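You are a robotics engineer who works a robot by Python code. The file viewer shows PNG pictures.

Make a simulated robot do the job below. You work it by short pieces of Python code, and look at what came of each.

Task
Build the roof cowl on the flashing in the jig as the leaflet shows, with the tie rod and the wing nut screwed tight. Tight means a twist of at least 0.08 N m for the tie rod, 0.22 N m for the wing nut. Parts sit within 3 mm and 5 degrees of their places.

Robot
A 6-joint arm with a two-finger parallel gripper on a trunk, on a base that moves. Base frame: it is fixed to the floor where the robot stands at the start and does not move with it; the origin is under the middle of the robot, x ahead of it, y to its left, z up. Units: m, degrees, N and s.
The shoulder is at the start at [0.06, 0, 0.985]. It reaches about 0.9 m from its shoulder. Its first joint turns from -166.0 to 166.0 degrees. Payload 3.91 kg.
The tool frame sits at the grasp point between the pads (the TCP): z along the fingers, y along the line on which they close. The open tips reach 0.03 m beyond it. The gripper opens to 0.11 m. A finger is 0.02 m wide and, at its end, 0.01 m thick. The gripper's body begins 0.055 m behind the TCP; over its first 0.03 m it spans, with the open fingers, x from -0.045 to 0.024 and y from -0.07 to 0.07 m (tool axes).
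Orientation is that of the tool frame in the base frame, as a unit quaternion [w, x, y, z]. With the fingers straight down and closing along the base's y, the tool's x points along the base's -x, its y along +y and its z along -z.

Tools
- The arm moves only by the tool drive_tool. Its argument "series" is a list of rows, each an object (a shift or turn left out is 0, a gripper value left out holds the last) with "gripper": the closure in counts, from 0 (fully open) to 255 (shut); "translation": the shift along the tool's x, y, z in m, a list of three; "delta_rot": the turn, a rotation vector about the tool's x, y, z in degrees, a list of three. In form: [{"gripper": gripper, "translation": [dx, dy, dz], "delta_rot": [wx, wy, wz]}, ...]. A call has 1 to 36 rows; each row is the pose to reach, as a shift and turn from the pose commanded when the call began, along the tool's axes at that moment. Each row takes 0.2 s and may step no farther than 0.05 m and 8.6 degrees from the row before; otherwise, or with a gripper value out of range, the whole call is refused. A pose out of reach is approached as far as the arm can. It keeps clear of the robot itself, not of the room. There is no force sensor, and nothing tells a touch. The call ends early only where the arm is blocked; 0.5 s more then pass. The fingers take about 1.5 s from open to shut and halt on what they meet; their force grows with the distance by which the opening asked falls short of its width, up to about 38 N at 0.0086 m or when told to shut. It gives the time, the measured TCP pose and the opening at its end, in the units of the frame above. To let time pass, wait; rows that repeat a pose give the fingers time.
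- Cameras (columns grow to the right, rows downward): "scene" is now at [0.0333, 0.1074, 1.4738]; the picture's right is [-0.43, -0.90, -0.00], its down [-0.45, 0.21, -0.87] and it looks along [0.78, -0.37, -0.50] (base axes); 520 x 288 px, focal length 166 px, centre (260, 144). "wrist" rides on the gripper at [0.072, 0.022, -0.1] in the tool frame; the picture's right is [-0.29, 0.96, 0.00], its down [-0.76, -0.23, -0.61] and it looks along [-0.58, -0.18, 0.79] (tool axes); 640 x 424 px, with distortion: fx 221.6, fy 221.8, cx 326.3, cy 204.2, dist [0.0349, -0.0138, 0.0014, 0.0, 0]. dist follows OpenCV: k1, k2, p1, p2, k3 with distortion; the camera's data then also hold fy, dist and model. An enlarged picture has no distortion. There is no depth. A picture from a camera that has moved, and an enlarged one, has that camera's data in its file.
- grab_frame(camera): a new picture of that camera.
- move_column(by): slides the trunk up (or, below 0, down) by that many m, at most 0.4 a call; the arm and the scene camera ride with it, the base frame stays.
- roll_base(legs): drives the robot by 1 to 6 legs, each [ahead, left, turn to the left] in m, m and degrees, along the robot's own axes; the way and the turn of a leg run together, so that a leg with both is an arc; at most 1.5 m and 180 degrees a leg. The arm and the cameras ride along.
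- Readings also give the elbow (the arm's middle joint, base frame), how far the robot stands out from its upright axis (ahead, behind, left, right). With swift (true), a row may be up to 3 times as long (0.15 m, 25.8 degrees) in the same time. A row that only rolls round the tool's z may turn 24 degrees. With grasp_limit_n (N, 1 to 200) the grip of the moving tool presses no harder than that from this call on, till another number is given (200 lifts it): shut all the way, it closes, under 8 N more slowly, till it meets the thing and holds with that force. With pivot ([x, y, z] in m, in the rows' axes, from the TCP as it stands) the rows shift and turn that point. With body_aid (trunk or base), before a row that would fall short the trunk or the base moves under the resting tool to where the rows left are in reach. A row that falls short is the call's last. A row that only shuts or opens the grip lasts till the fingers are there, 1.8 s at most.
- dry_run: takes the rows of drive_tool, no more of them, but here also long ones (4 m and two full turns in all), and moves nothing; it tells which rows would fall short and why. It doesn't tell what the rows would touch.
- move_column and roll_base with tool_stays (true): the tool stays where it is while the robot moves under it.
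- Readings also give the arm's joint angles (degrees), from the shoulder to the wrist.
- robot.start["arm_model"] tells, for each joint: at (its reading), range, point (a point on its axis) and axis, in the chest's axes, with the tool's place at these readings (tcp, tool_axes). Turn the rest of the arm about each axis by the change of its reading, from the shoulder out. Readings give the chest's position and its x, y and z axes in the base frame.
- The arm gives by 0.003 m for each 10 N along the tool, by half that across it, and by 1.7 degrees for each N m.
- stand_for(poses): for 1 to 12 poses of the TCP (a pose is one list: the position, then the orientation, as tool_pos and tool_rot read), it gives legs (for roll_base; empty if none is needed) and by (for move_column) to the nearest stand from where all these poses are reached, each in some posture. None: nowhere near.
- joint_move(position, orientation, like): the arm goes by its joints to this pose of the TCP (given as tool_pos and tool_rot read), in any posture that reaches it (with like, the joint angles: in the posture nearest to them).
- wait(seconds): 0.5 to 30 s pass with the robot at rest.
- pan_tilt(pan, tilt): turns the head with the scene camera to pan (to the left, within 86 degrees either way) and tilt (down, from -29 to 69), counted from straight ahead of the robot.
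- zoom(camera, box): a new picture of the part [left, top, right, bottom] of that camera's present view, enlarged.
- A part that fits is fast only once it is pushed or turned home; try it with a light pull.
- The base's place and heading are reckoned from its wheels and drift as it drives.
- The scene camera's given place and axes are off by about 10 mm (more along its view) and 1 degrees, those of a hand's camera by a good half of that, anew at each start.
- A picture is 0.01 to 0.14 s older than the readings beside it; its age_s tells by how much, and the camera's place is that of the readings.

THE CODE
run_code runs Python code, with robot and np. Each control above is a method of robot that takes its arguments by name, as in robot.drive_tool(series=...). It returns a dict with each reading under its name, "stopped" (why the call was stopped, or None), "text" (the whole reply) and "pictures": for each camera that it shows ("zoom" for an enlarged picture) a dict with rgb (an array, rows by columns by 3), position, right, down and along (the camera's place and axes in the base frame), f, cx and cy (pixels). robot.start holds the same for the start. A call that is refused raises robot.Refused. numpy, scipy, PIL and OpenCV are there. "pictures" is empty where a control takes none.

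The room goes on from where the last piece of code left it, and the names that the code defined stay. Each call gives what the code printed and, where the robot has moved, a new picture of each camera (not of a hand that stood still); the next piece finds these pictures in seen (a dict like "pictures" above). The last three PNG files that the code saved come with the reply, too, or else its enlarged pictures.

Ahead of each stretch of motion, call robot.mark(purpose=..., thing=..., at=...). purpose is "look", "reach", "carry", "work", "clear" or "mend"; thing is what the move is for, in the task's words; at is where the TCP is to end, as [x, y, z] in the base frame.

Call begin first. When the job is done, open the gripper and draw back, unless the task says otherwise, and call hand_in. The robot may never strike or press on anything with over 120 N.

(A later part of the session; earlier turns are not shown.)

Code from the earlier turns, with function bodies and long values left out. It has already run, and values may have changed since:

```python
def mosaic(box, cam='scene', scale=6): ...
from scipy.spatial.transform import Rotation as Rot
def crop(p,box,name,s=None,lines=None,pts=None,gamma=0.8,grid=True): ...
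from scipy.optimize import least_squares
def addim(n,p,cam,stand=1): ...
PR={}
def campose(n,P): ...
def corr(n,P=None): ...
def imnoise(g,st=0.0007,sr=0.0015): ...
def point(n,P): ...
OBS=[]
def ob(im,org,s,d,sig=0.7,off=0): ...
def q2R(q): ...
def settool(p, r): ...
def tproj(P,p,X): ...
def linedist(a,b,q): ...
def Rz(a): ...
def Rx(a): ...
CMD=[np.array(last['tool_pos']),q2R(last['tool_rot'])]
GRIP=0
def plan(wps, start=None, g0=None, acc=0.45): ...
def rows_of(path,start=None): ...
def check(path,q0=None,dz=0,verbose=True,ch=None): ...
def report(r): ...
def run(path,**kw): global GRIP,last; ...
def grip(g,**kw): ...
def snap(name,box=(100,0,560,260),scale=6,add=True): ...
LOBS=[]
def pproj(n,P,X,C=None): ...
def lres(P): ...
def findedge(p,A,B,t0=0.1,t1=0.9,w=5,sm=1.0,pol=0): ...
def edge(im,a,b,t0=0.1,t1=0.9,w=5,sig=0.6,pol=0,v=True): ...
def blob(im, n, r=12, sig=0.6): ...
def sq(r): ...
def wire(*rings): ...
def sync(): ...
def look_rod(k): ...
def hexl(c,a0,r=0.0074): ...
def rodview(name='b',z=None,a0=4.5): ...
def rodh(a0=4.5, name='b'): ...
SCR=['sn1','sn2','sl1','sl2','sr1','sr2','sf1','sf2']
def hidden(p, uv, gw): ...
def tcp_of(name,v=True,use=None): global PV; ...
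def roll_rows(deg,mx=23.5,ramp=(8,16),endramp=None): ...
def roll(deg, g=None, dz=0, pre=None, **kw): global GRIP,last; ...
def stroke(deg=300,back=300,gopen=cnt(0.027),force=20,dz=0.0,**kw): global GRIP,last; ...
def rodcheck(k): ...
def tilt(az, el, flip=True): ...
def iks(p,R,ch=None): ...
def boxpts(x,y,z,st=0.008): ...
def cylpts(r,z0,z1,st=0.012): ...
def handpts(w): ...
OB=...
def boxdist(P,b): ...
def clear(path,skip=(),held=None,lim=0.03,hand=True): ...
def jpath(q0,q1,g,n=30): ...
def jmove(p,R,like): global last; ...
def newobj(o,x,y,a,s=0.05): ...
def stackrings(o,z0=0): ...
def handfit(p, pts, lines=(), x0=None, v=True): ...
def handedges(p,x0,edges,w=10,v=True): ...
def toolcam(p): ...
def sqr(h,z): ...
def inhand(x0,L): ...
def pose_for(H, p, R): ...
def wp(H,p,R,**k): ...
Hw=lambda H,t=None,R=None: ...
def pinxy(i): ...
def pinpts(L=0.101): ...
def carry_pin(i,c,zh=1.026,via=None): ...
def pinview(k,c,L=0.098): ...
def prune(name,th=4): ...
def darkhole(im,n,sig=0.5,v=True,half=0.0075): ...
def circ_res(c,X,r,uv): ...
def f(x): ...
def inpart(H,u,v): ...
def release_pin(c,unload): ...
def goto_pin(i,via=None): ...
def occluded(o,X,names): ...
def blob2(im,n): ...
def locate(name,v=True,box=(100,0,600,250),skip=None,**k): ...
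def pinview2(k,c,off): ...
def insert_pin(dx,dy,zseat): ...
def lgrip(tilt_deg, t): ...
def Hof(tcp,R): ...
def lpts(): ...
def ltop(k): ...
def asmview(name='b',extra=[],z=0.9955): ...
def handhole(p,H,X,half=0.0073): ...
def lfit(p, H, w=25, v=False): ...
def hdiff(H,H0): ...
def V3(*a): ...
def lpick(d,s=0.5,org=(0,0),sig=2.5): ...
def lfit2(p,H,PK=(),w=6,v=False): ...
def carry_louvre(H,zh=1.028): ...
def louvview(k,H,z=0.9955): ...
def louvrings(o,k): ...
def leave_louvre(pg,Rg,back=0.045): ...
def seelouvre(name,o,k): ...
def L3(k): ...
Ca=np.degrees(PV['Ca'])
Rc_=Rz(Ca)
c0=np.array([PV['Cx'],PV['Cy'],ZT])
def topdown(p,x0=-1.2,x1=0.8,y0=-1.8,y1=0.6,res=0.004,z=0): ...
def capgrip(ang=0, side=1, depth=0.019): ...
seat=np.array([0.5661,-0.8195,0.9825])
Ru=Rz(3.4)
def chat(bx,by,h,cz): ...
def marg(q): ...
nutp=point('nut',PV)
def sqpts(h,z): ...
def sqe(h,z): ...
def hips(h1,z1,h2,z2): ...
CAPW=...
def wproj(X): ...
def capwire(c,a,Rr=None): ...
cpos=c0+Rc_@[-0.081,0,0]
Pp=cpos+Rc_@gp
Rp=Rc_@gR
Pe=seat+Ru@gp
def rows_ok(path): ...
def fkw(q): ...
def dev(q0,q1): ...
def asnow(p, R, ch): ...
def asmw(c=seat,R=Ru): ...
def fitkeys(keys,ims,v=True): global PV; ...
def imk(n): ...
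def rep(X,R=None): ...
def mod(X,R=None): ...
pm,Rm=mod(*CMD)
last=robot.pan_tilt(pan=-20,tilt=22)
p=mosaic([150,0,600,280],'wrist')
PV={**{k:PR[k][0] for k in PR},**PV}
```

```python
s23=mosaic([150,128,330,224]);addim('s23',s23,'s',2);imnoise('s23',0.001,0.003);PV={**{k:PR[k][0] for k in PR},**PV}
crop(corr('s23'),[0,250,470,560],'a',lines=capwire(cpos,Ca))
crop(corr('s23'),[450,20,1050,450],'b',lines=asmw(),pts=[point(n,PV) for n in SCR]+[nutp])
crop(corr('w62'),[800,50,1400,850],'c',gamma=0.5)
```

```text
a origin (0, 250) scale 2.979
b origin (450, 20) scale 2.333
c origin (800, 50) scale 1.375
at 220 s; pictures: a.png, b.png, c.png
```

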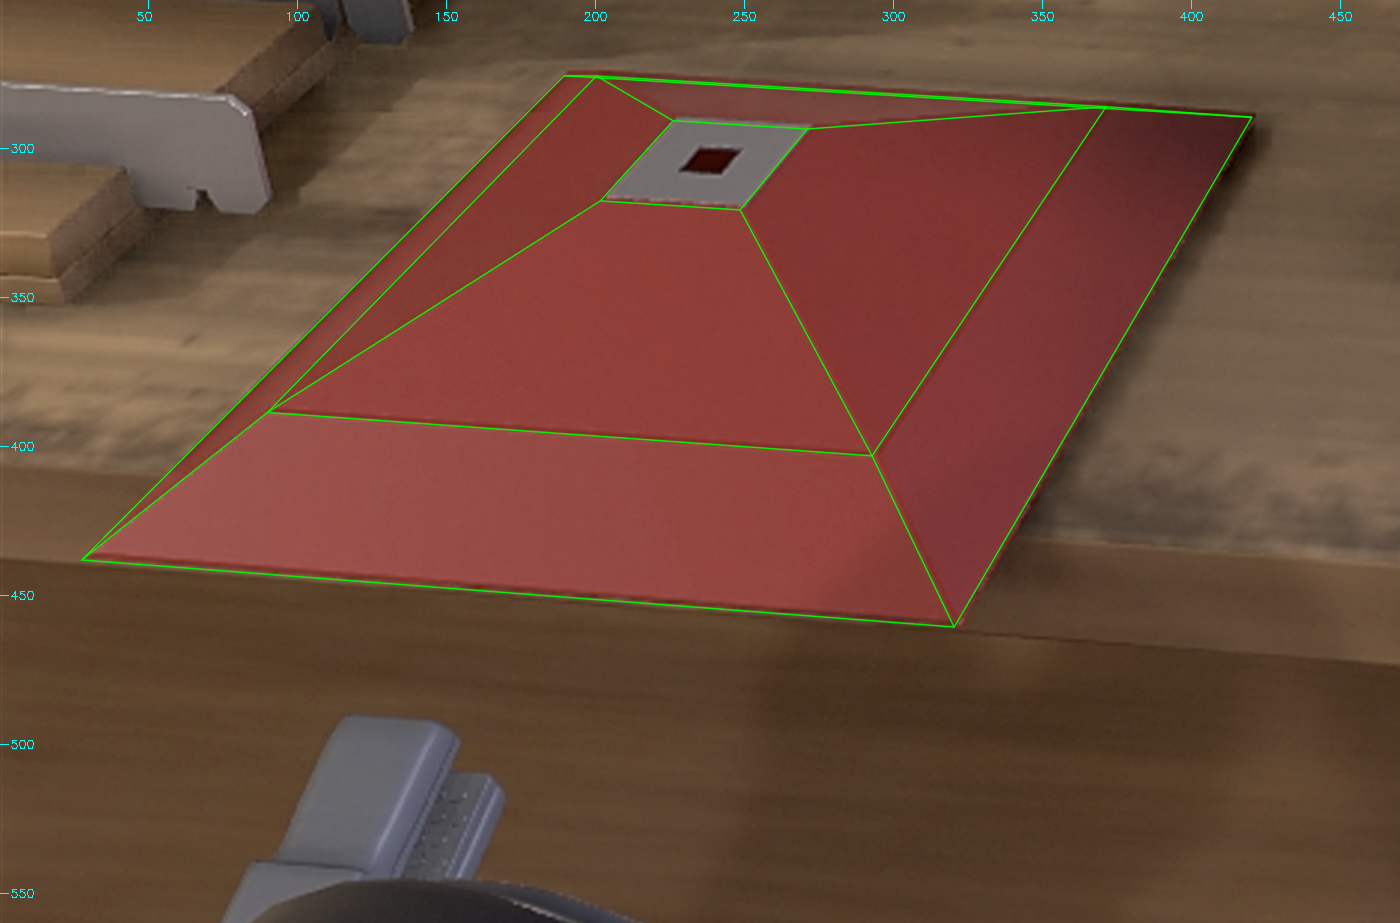

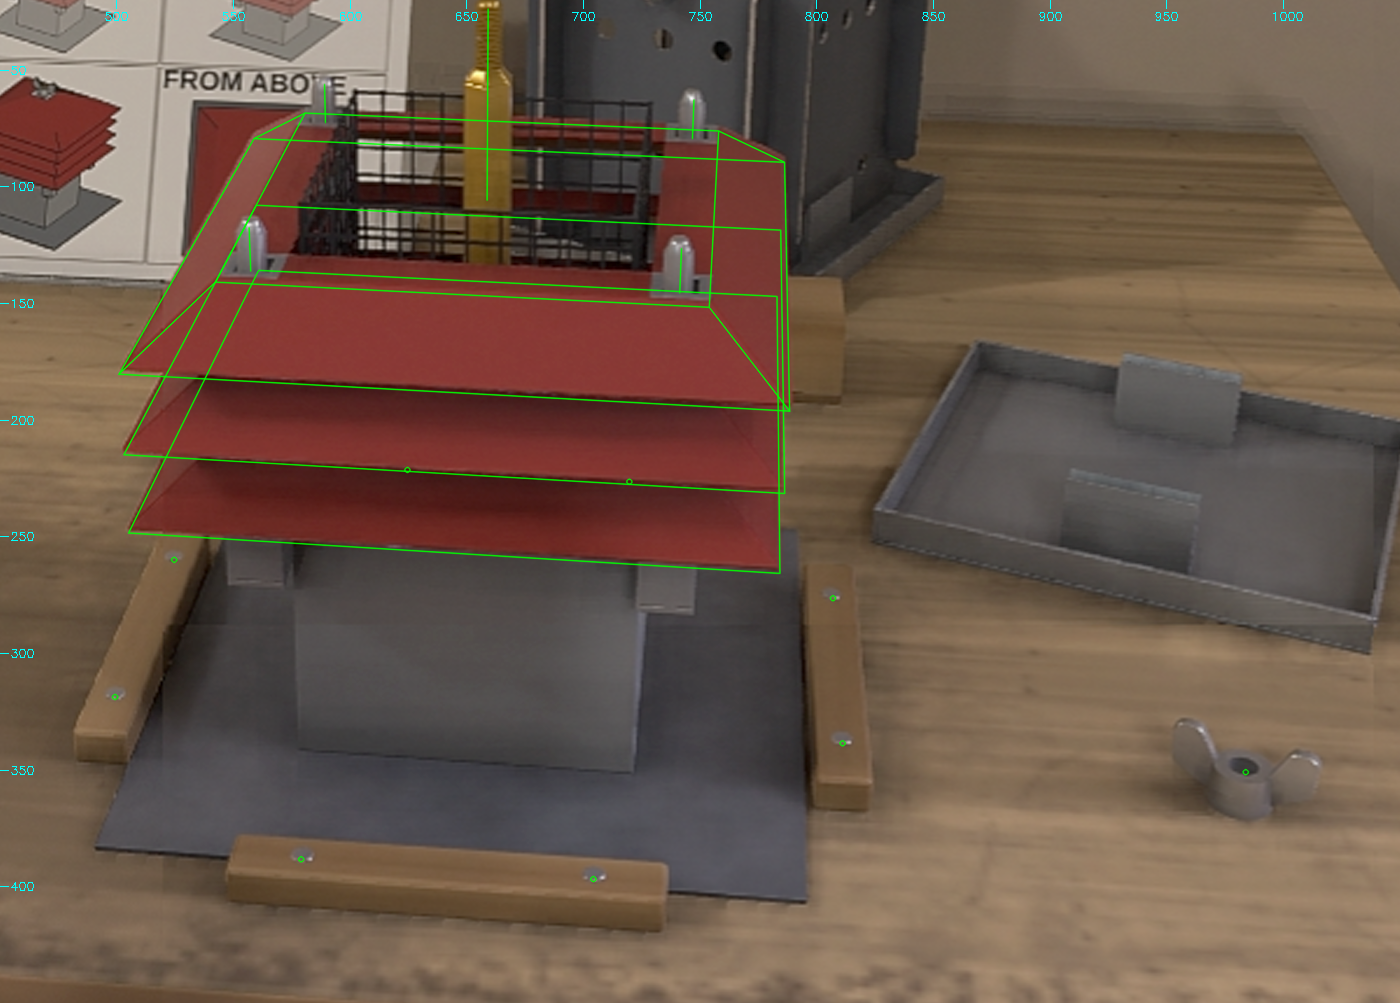

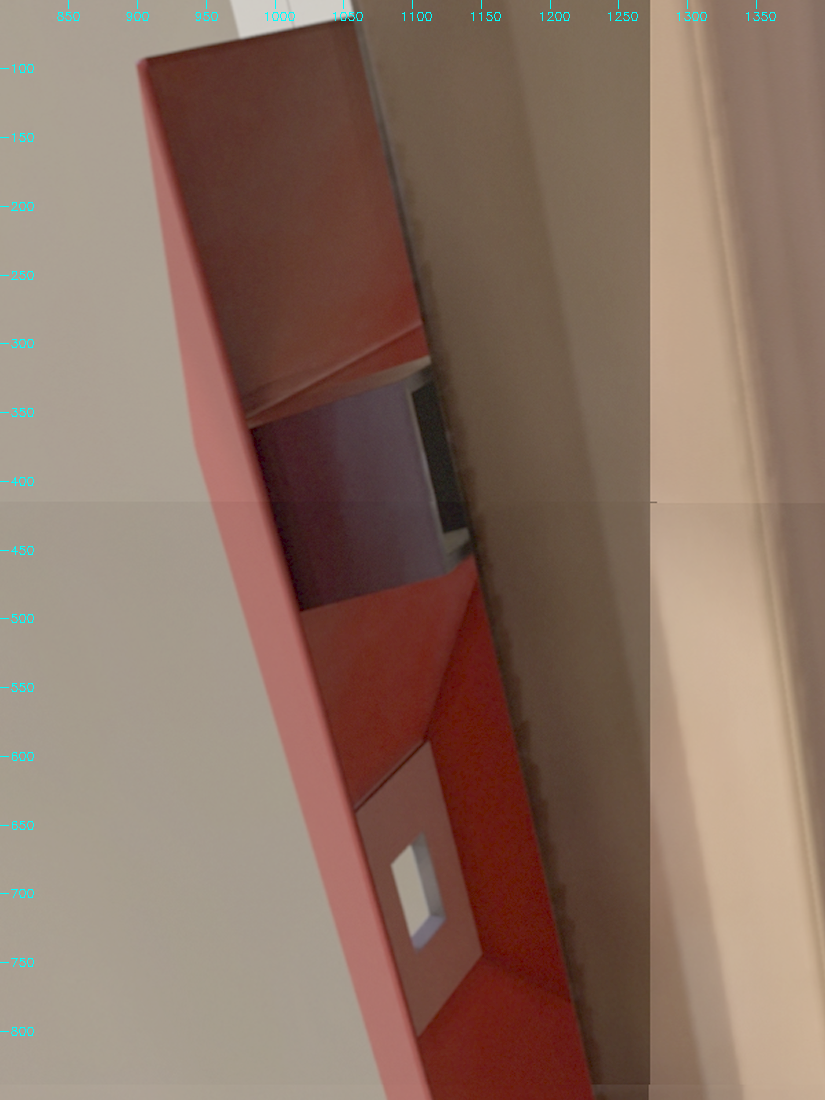

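```python
nrm=-Rp[:,1];print(nrm)
Pg,Rg=rep(Pp+0.0012*nrm,Rp)
path=plan([dict(p=Pg-0.032*Rg[:,2],R=Rg,v=0.1,b=0.006),dict(p=Pg,v=0.06)])
check(path);rows_ok(path)
for p,R,g in path: print((Rg.T@(p+0.03*R[:,2]-Pg)*1000).round(1))
robot.mark(purpose='reach',thing='cap',at=[float(x) for x in Pg])
run(path)
def snap2(name,box=(150,0,600,280)):
    global PV
    p=mosaic(list(box),'wrist');settool(p,last);globals()[name]=p;addim(name,p,'w',2);imnoise(name,0.0007,0.0015);PV={**{k:PR[k][0] for k in PR},**PV};return p
snap2('w63')
crop(corr('w63'),[500,0,2000,1500],'a',lines=capwire(cpos,Ca),gamma=0.6)
```

```text
[-0.5636 -0.0397  0.8251]
rows 7 bad [] end q [ -39.   54.    0.   84. -130.  101.   52.] max step [2. 3. 0. 2. 5. 3. 1.]
every row is in reach
[  1.4 -12.5 -23.4]
[  0.9  -8.3 -16.1]
[ 0.3 -2.6 -6.5]
[ 0.  -0.   3.1]
[ 0.   0.  13.4]
[ 0.  -0.  23.7]
[ 0. -0. 30.]
t 222.8 stopped None pos [ 0.3578 -0.557   0.8195] err mm [0.8 0.5 0.3] rot err [-0.21  0.28 -0.08] grip 0.0128 q [-38.8, 54.1, 0.0, 83.8, -130.4, 100.5, 51.7] chest z 0.7372
a origin (500, 0) scale 0.733
at 223 s; pictures: scene, wrist, a.png
```

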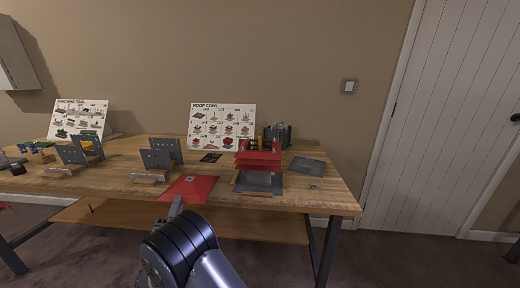

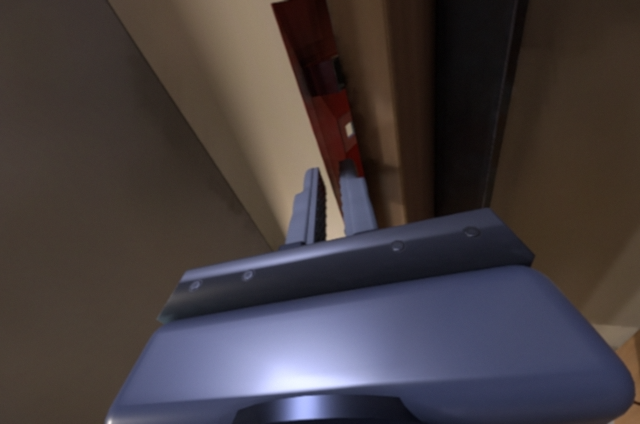

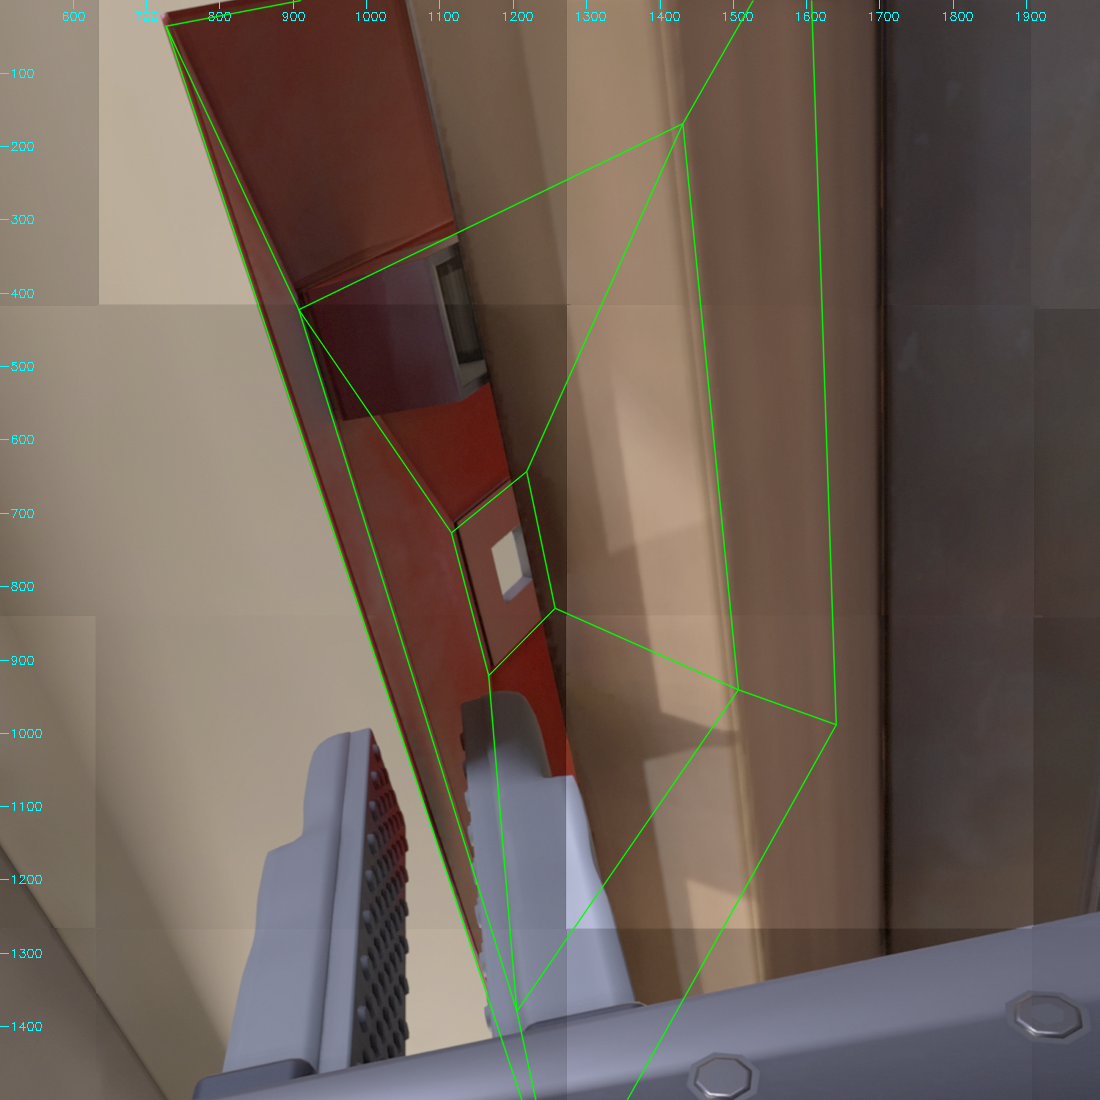

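```python
grip(255,grasp_limit_n=200)
snap2('w64')
robot.mark(purpose='carry',thing='cap',at=[float(x) for x in rep(Pe)])
run([dict(p=CMD[0]+[0,0,0.045],v=0.1)])
snap2('w65')
gpp,gRR=capgrip(side=-1,depth=0.023);gpp=gpp-0.0012*gRR[:,1]
H0=(gRR.T,-gRR.T@gpp)
def handwire(H,W=CAPW): return [(H[0]@A+H[1],H[0]@B+H[1]) for A,B in W]
crop(toolcam(w64),[500,0,2000,1500],'a',lines=handwire(H0),gamma=0.6)
crop(toolcam(w65),[500,0,2000,1500],'b',lines=handwire(H0),gamma=0.6)
```

```text
t 223.4 stopped None pos [ 0.3584 -0.5558  0.819 ] err mm [ 1.4  1.7 -0.2] rot err [-0.28  0.13 -0.05] grip 0.0014 q [-38.9, 54.2, 0.0, 83.8, -130.4, 100.6, 51.8] chest z 0.7372
t 224.5 stopped None pos [ 0.3579 -0.5568  0.8625] err mm [ 0.9  0.7 -1.7] rot err [-0.39  0.23 -0.08] grip 0.0011 q [-38.9, 48.7, 0.0, 84.2, -131.0, 97.2, 47.9] chest z 0.7372
a origin (500, 0) scale 0.733
b origin (500, 0) scale 0.733
at 225 s; pictures: scene, wrist, a.png, b.png
```

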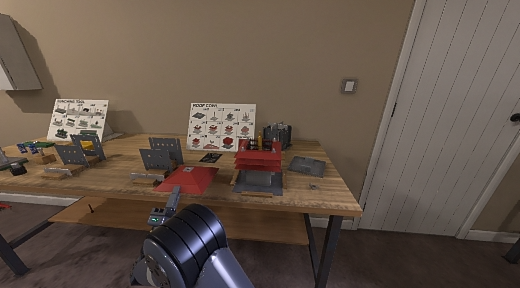

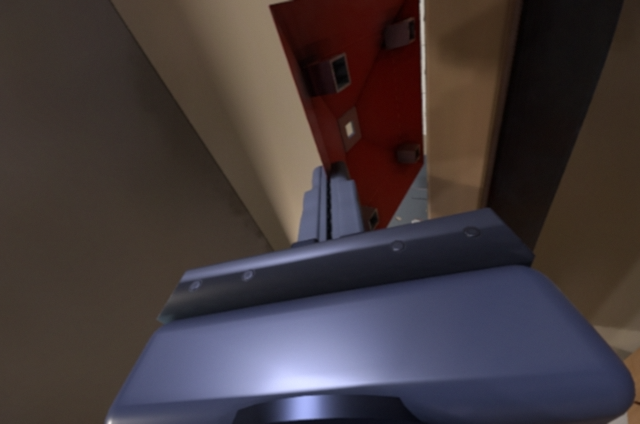

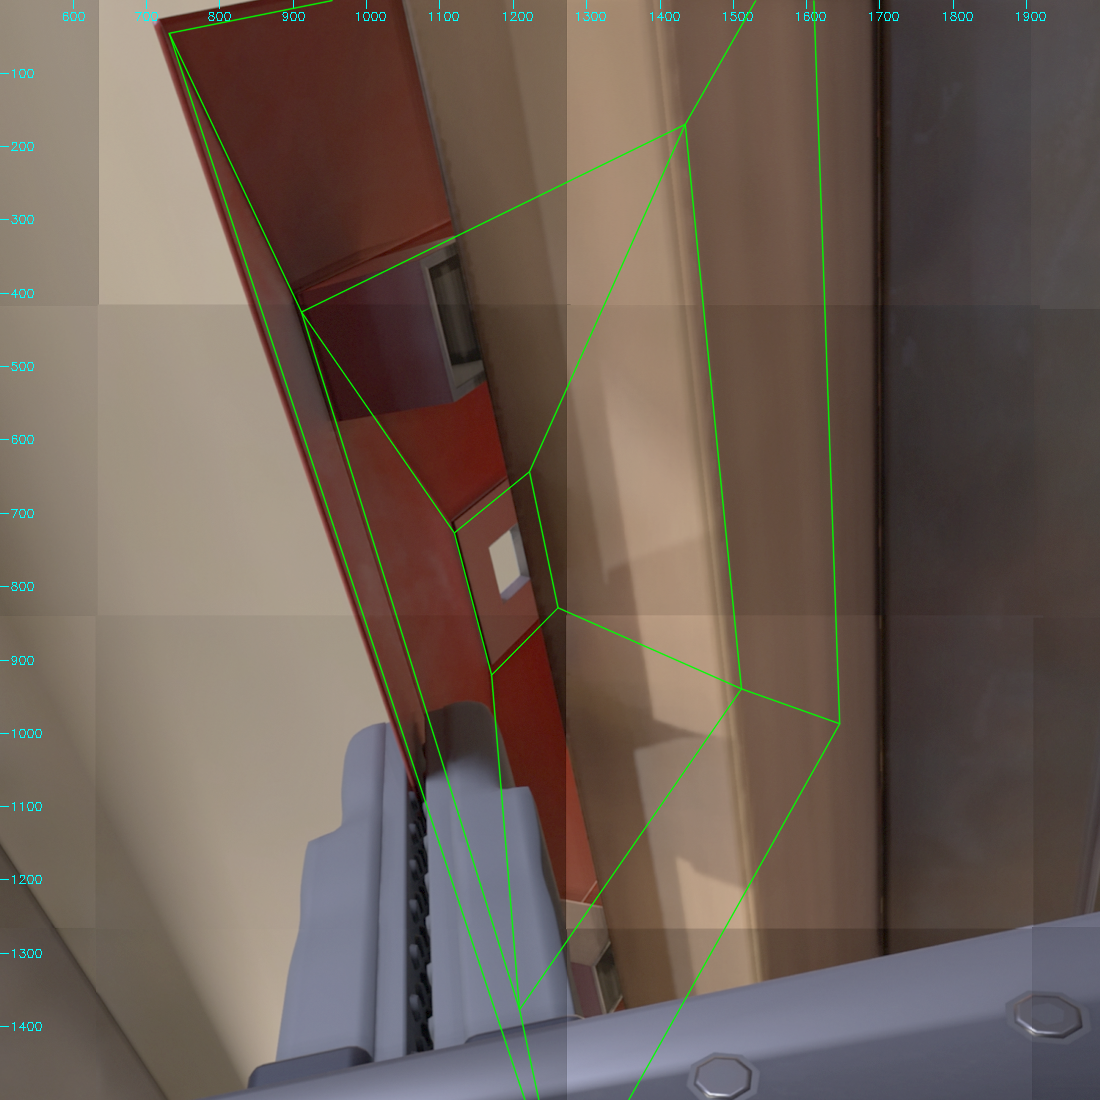

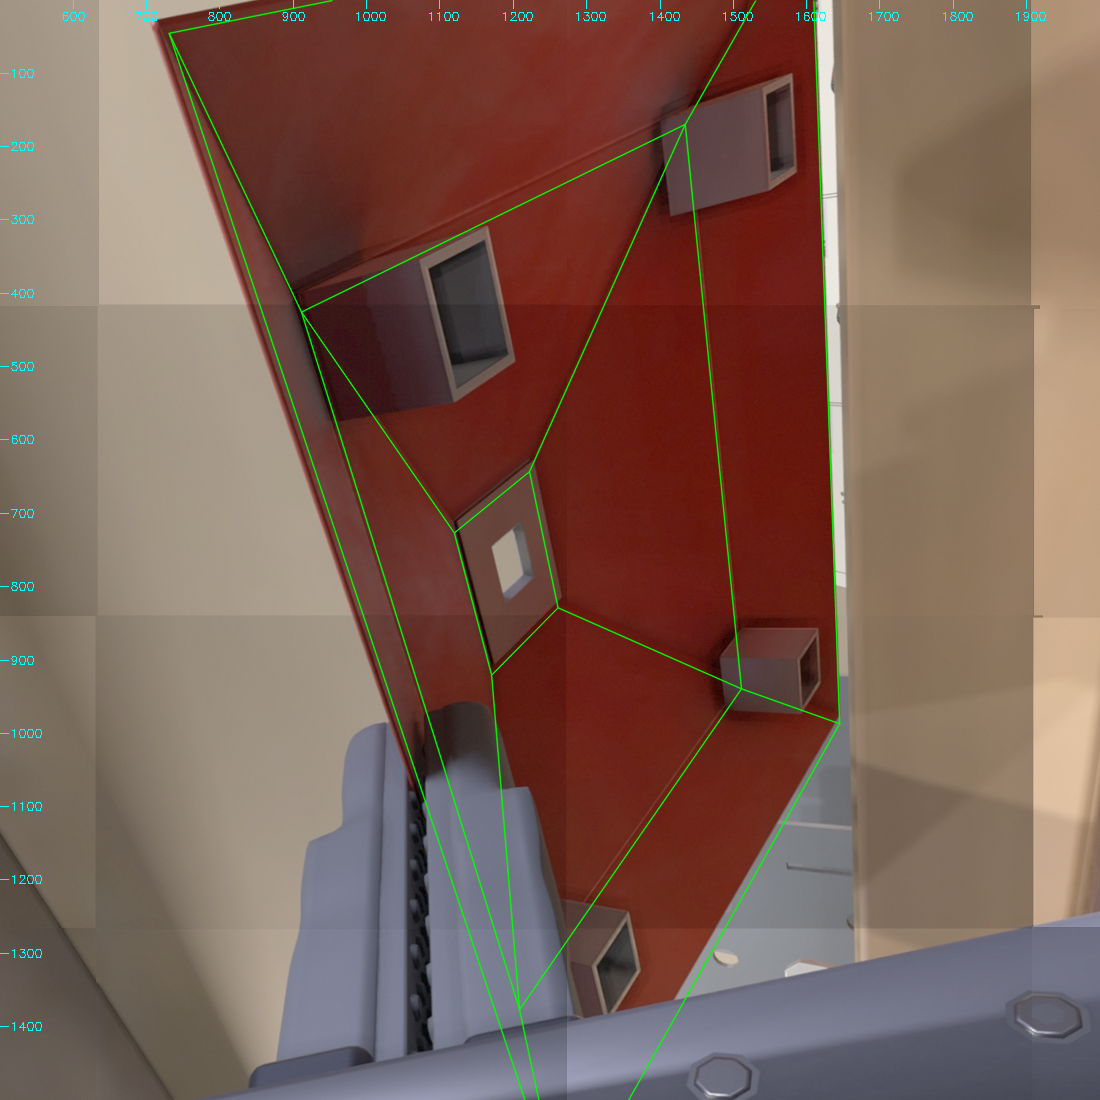

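```python
s=0.733
def px(u,v): return np.array([500+u/s,v/s])
raw={(-.066,-.066):(420,262),(-.05,-.066):(488,227),(-.05,-.05):(515,361),(-.066,-.05):(456,402),(.05,-.066):(763,85),(.066,-.066):(792,73),(.066,-.05):(796,172),(.05,-.05):(769,190),(.05,.05):(798,655),(.066,.05):(818,628),(.066,.066):(820,683),(.05,.066):(801,713),(-.066,.05):(592,965),(-.05,.05):(629,912),(-.05,.066):(640,972)}
pts=[(np.array([x,y,0.]),px(*uv),1.2) for (x,y),uv in raw.items()]
Hc=handfit(w65,pts,x0=H0)
FEET=[(A+o,B+o) for o in sqpts(0.058,0) for A,B in sqe(0.008,0)]
HOLE=sqe(0.005,0.0415)+sqe(0.005,0.044)
for (X,uv,_) in pts: print(X[:2],(tproj(PV,w65,Hc[0]@X+Hc[1])-uv).round(1))
crop(toolcam(w65),[1000,280,1320,930],'a',lines=handwire(Hc,FEET+HOLE+sqe(0.016,0.0415)),gamma=0.5)
crop(toolcam(w65),[1100,670,1300,870],'b',gamma=0.5,s=5)
crop(toolcam(w65),[650,0,1700,1450],'c',lines=handwire(Hc,FEET+CAPW),gamma=0.6)
```

```text
in hand: shift mm [ 1.5 -0.5  2. ] rot [-0.6   0.31 -0.07] max res 3.3 sd [0.06 0.06 0.19 0.05 0.05 0.04]
[-0.066 -0.066] [-0.1 -1.5]
[-0.05  -0.066] [ 0.1 -0.8]
[-0.05 -0.05] [1.1 0.9]
[-0.066 -0.05 ] [-1.8  1.5]
[ 0.05  -0.066] [-0.2  3.1]
[ 0.066 -0.066] [-0.  -0.7]
[ 0.066 -0.05 ] [ 0.8 -0.7]
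[ 0.05 -0.05] [0.1 0.1]
[0.05 0.05] [-0.7  4. ]
[0.066 0.05 ] [-0.3 -0.7]
[0.066 0.066] [ 0.4 -1.5]
[0.05  0.066] [-0.2  0.2]
[-0.066  0.05 ] [0.4 1.6]
[-0.05  0.05] [-0.4 -0.7]
[-0.05   0.066] [ 1.  -2.5]
a origin (1000, 280) scale 1.692
b origin (1100, 670) scale 5
c origin (650, 0) scale 0.759
at 225 s; pictures: a.png, b.png, c.png
```

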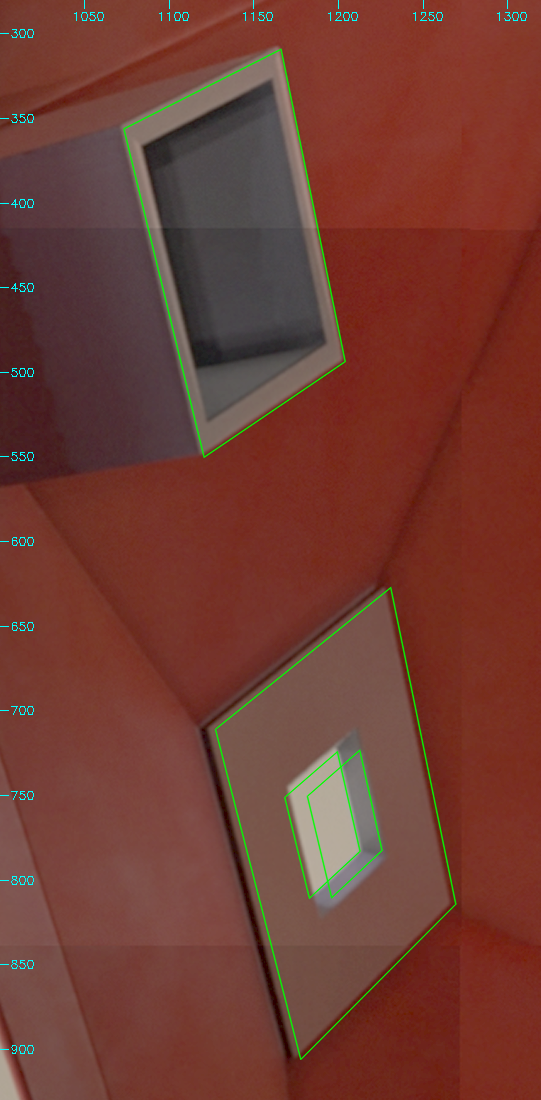

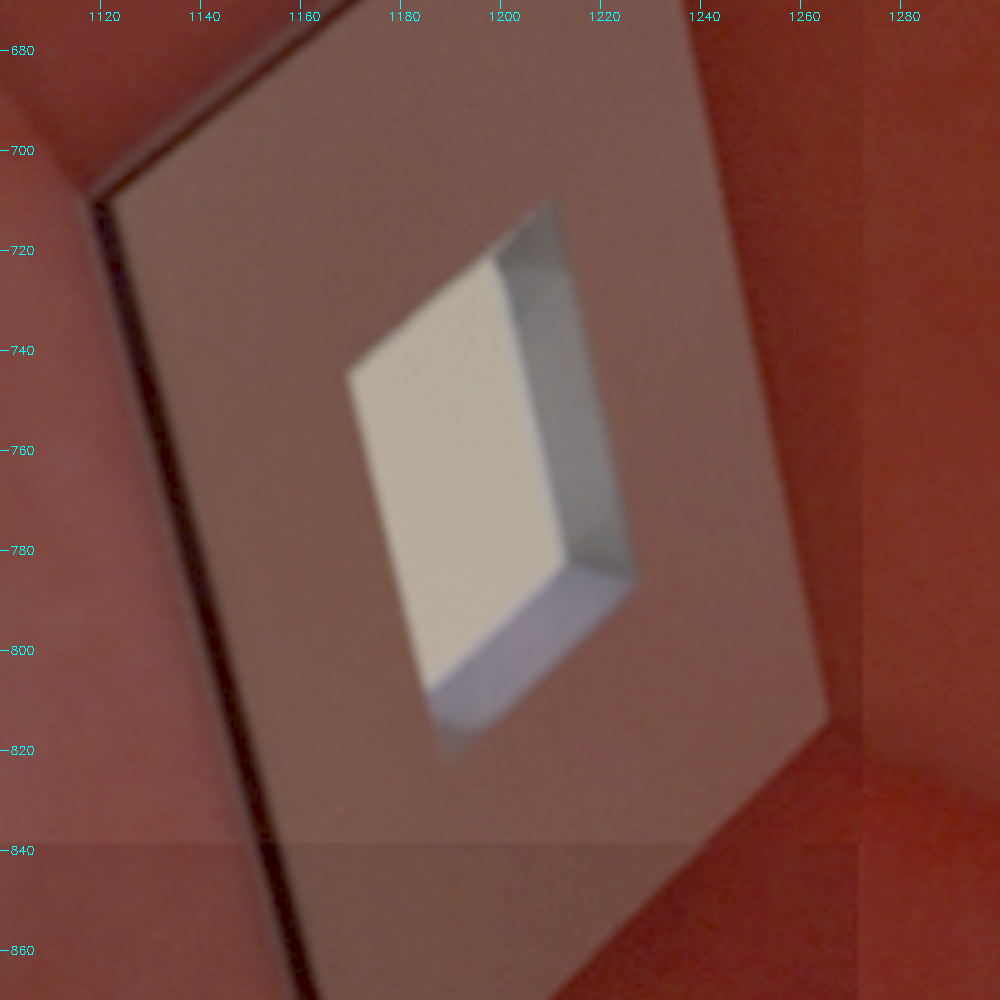

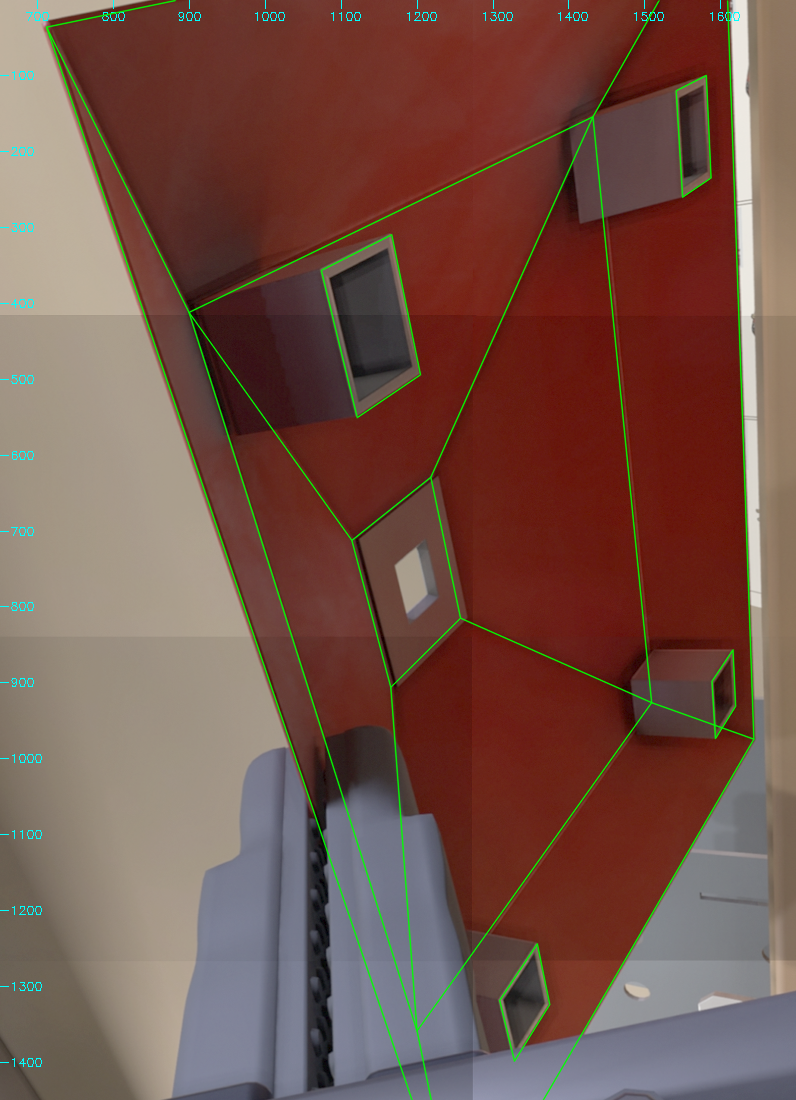

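```python
def tool_for_cap(c,R,H=None):
    H=H or Hc;Rt=R@H[0].T;return np.array(c)-Rt@H[1],Rt
def cap_of(t,Rt,H=None):
    H=H or Hc;return t+Rt@H[1],Rt@H[0]
def cw(c,R=Ru,**k):
    p,Rt=rep(*tool_for_cap(c,R));return dict(p=p,R=Rt,**k)
capcloud=np.vstack([A+(B-A)*np.linspace(0,1,25)[:,None] for A,B in CAPW+FEET])@Hc[0].T+Hc[1]
OB.pop('cap',None);OB.pop('cap2',None)
OB['mesh']=(seat[0],seat[1],3.4,0.047,0.047,0.91,0.998)
cnow,Rnow=cap_of(*mod(*CMD));print(cnow,np.degrees(Rot.from_matrix(Rnow).as_rotvec()))
path=plan([cw([0.50,-0.60,1.06],b=0.07,v=0.2),cw(seat+[0,0,0.076],b=0.018,v=0.2),cw(seat+[0,0,0.025],v=0.07)])
Q,_=check(path);rows_ok(path)
clear([(*mod(p,R),g) for p,R,g in path],held=(0.001,capcloud))
for p,R,g in path: print((cap_of(*mod(p,R))[0]-seat).round(3))
```

```text
[ 0.4593 -0.5549  0.8655] [0.0976 0.5999 3.7288]
rows 16 bad [] end q [  -3.   16.    0.  107. -155.   73.   64.] max step [5. 4. 0. 4. 4. 4. 5.]
every row is in reach
clearance {'rod': (0.0131, 15), 'postnl': (0.0109, 15), 'postfl': (0.0109, 15), 'postnr': (0.011, 15), 'postfr': (0.011, 15), 'louvs': (0.0068, 15), 'mesh': (0.0104, 15)}
[-0.105  0.263 -0.109]
[-0.1    0.257 -0.086]
[-0.093  0.249 -0.051]
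[-0.085  0.241 -0.015]
[-0.078  0.232  0.021]
[-0.068  0.215  0.053]
[-0.056  0.185  0.072]
[-0.045  0.149  0.077]
[-0.034  0.113  0.077]
[-0.023  0.077  0.077]
[-0.012  0.041  0.076]
[-0.003  0.009  0.075]
[-0.     0.     0.059]
[ 0.    -0.     0.046]
[ 0.    -0.     0.033]
[ 0.    -0.     0.025]
at 225 s; pictures: scene, wrist
```

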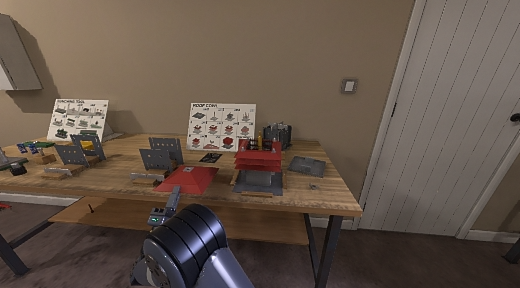

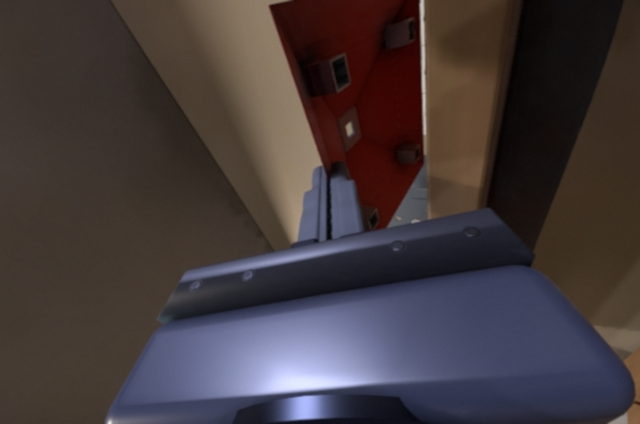

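```python
run(path)
snap2('w66')
crop(corr('w66'),[650,0,2400,1450],'a',lines=asmw(),gamma=0.6)
crop(toolcam(w66),[1000,280,1600,1000],'b',lines=handwire(Hc,FEET+HOLE),gamma=0.5)
```

```text
t 228.1 stopped None pos [ 0.4644 -0.8228  1.0045] err mm [-0.3 -1.7 -0.7] rot err [-0.07  0.12 -0.05] grip 0.0011 q [-3.2, 15.6, 0.0, 107.4, -155.0, 73.5, 64.2] chest z 0.7376
a origin (650, 0) scale 0.759
b origin (1000, 280) scale 1.528
at 228 s; pictures: scene, wrist, a.png, b.png
```

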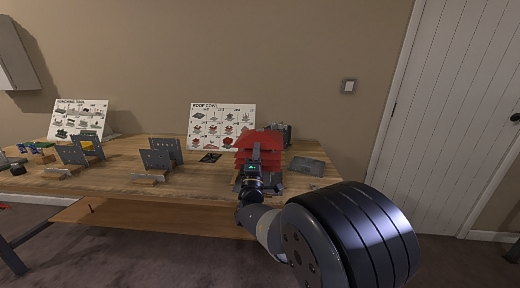

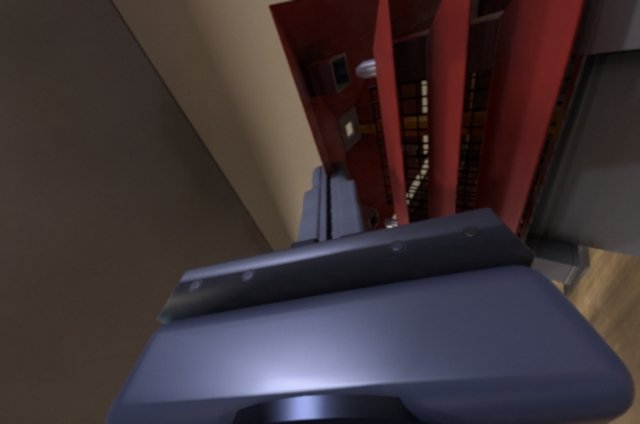

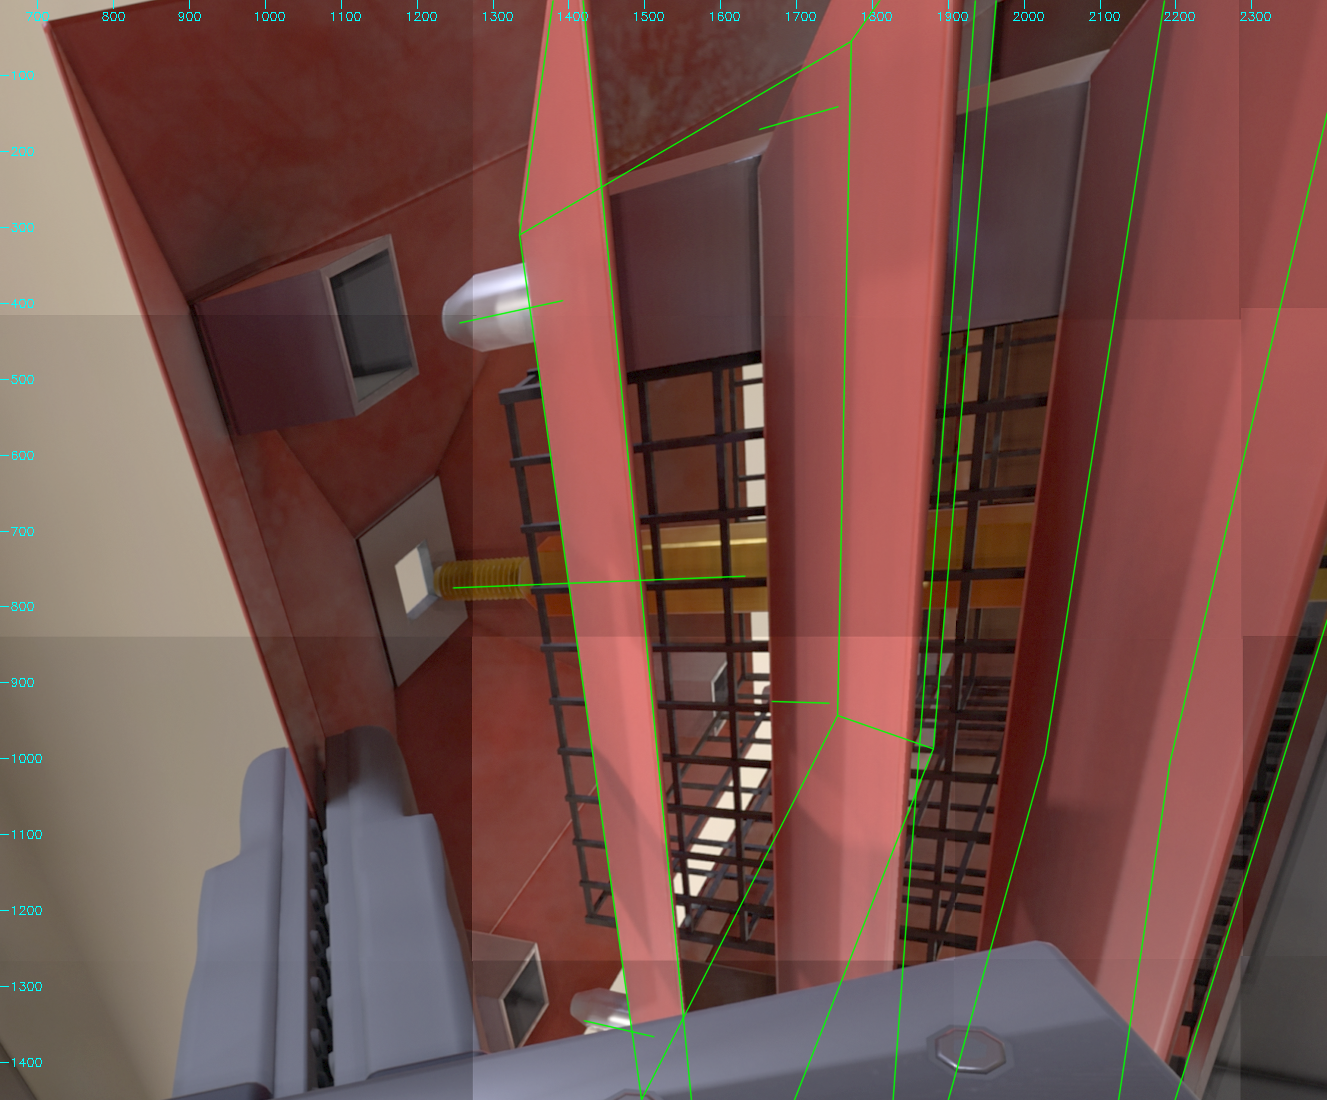

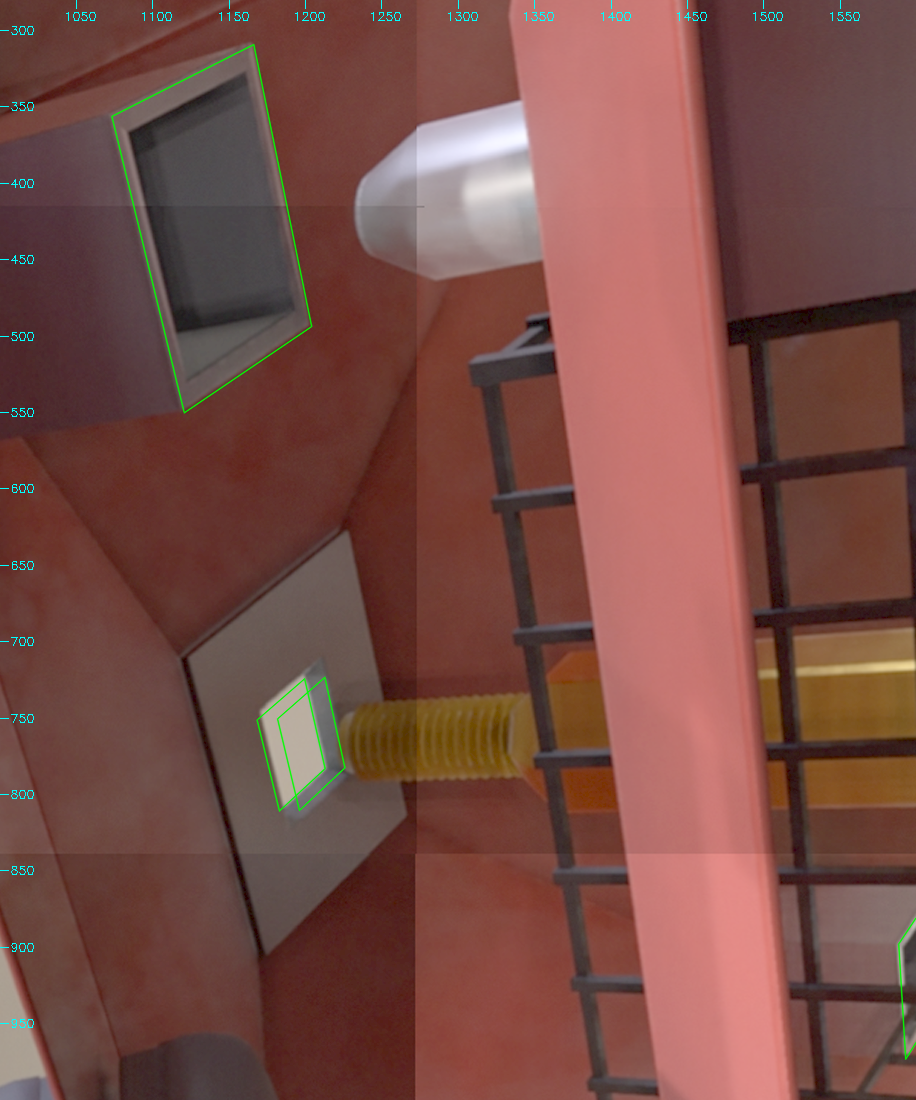

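```python
AX=[(o+[0,0,-0.03],o+[0,0,0.0]) for o in sqpts(0.058,0)]+[(np.array([0,0,-0.03]),np.array([0,0,0.0415]))]
crop(toolcam(w66),[1280,1200,1560,1420],'a',lines=handwire(Hc,AX+FEET),gamma=0.5,s=4)
crop(toolcam(w66),[1080,280,1420,860],'b',lines=handwire(Hc,AX),gamma=0.5)
s24=mosaic([215,115,301,187]);addim('s24',s24,'s',2);imnoise('s24',0.001,0.003);PV={**{k:PR[k][0] for k in PR},**PV}
cc,Rcc=cap_of(*mod(np.array(last['tool_pos']),q2R(last['tool_rot'])));print(cc-seat,np.degrees(Rot.from_matrix(Rcc).as_rotvec()))
crop(corr('s24'),[60,40,460,400],'c',lines=capwire(cc,0,Rcc)+asmw()[:8])
```

```text
a origin (1280, 1200) scale 4
b origin (1080, 280) scale 1.897
[-0.0003 -0.0017  0.0241] [-0.0708  0.1239  3.3544]
c origin (60, 40) scale 3.056
at 228 s; pictures: a.png, b.png, c.png
```

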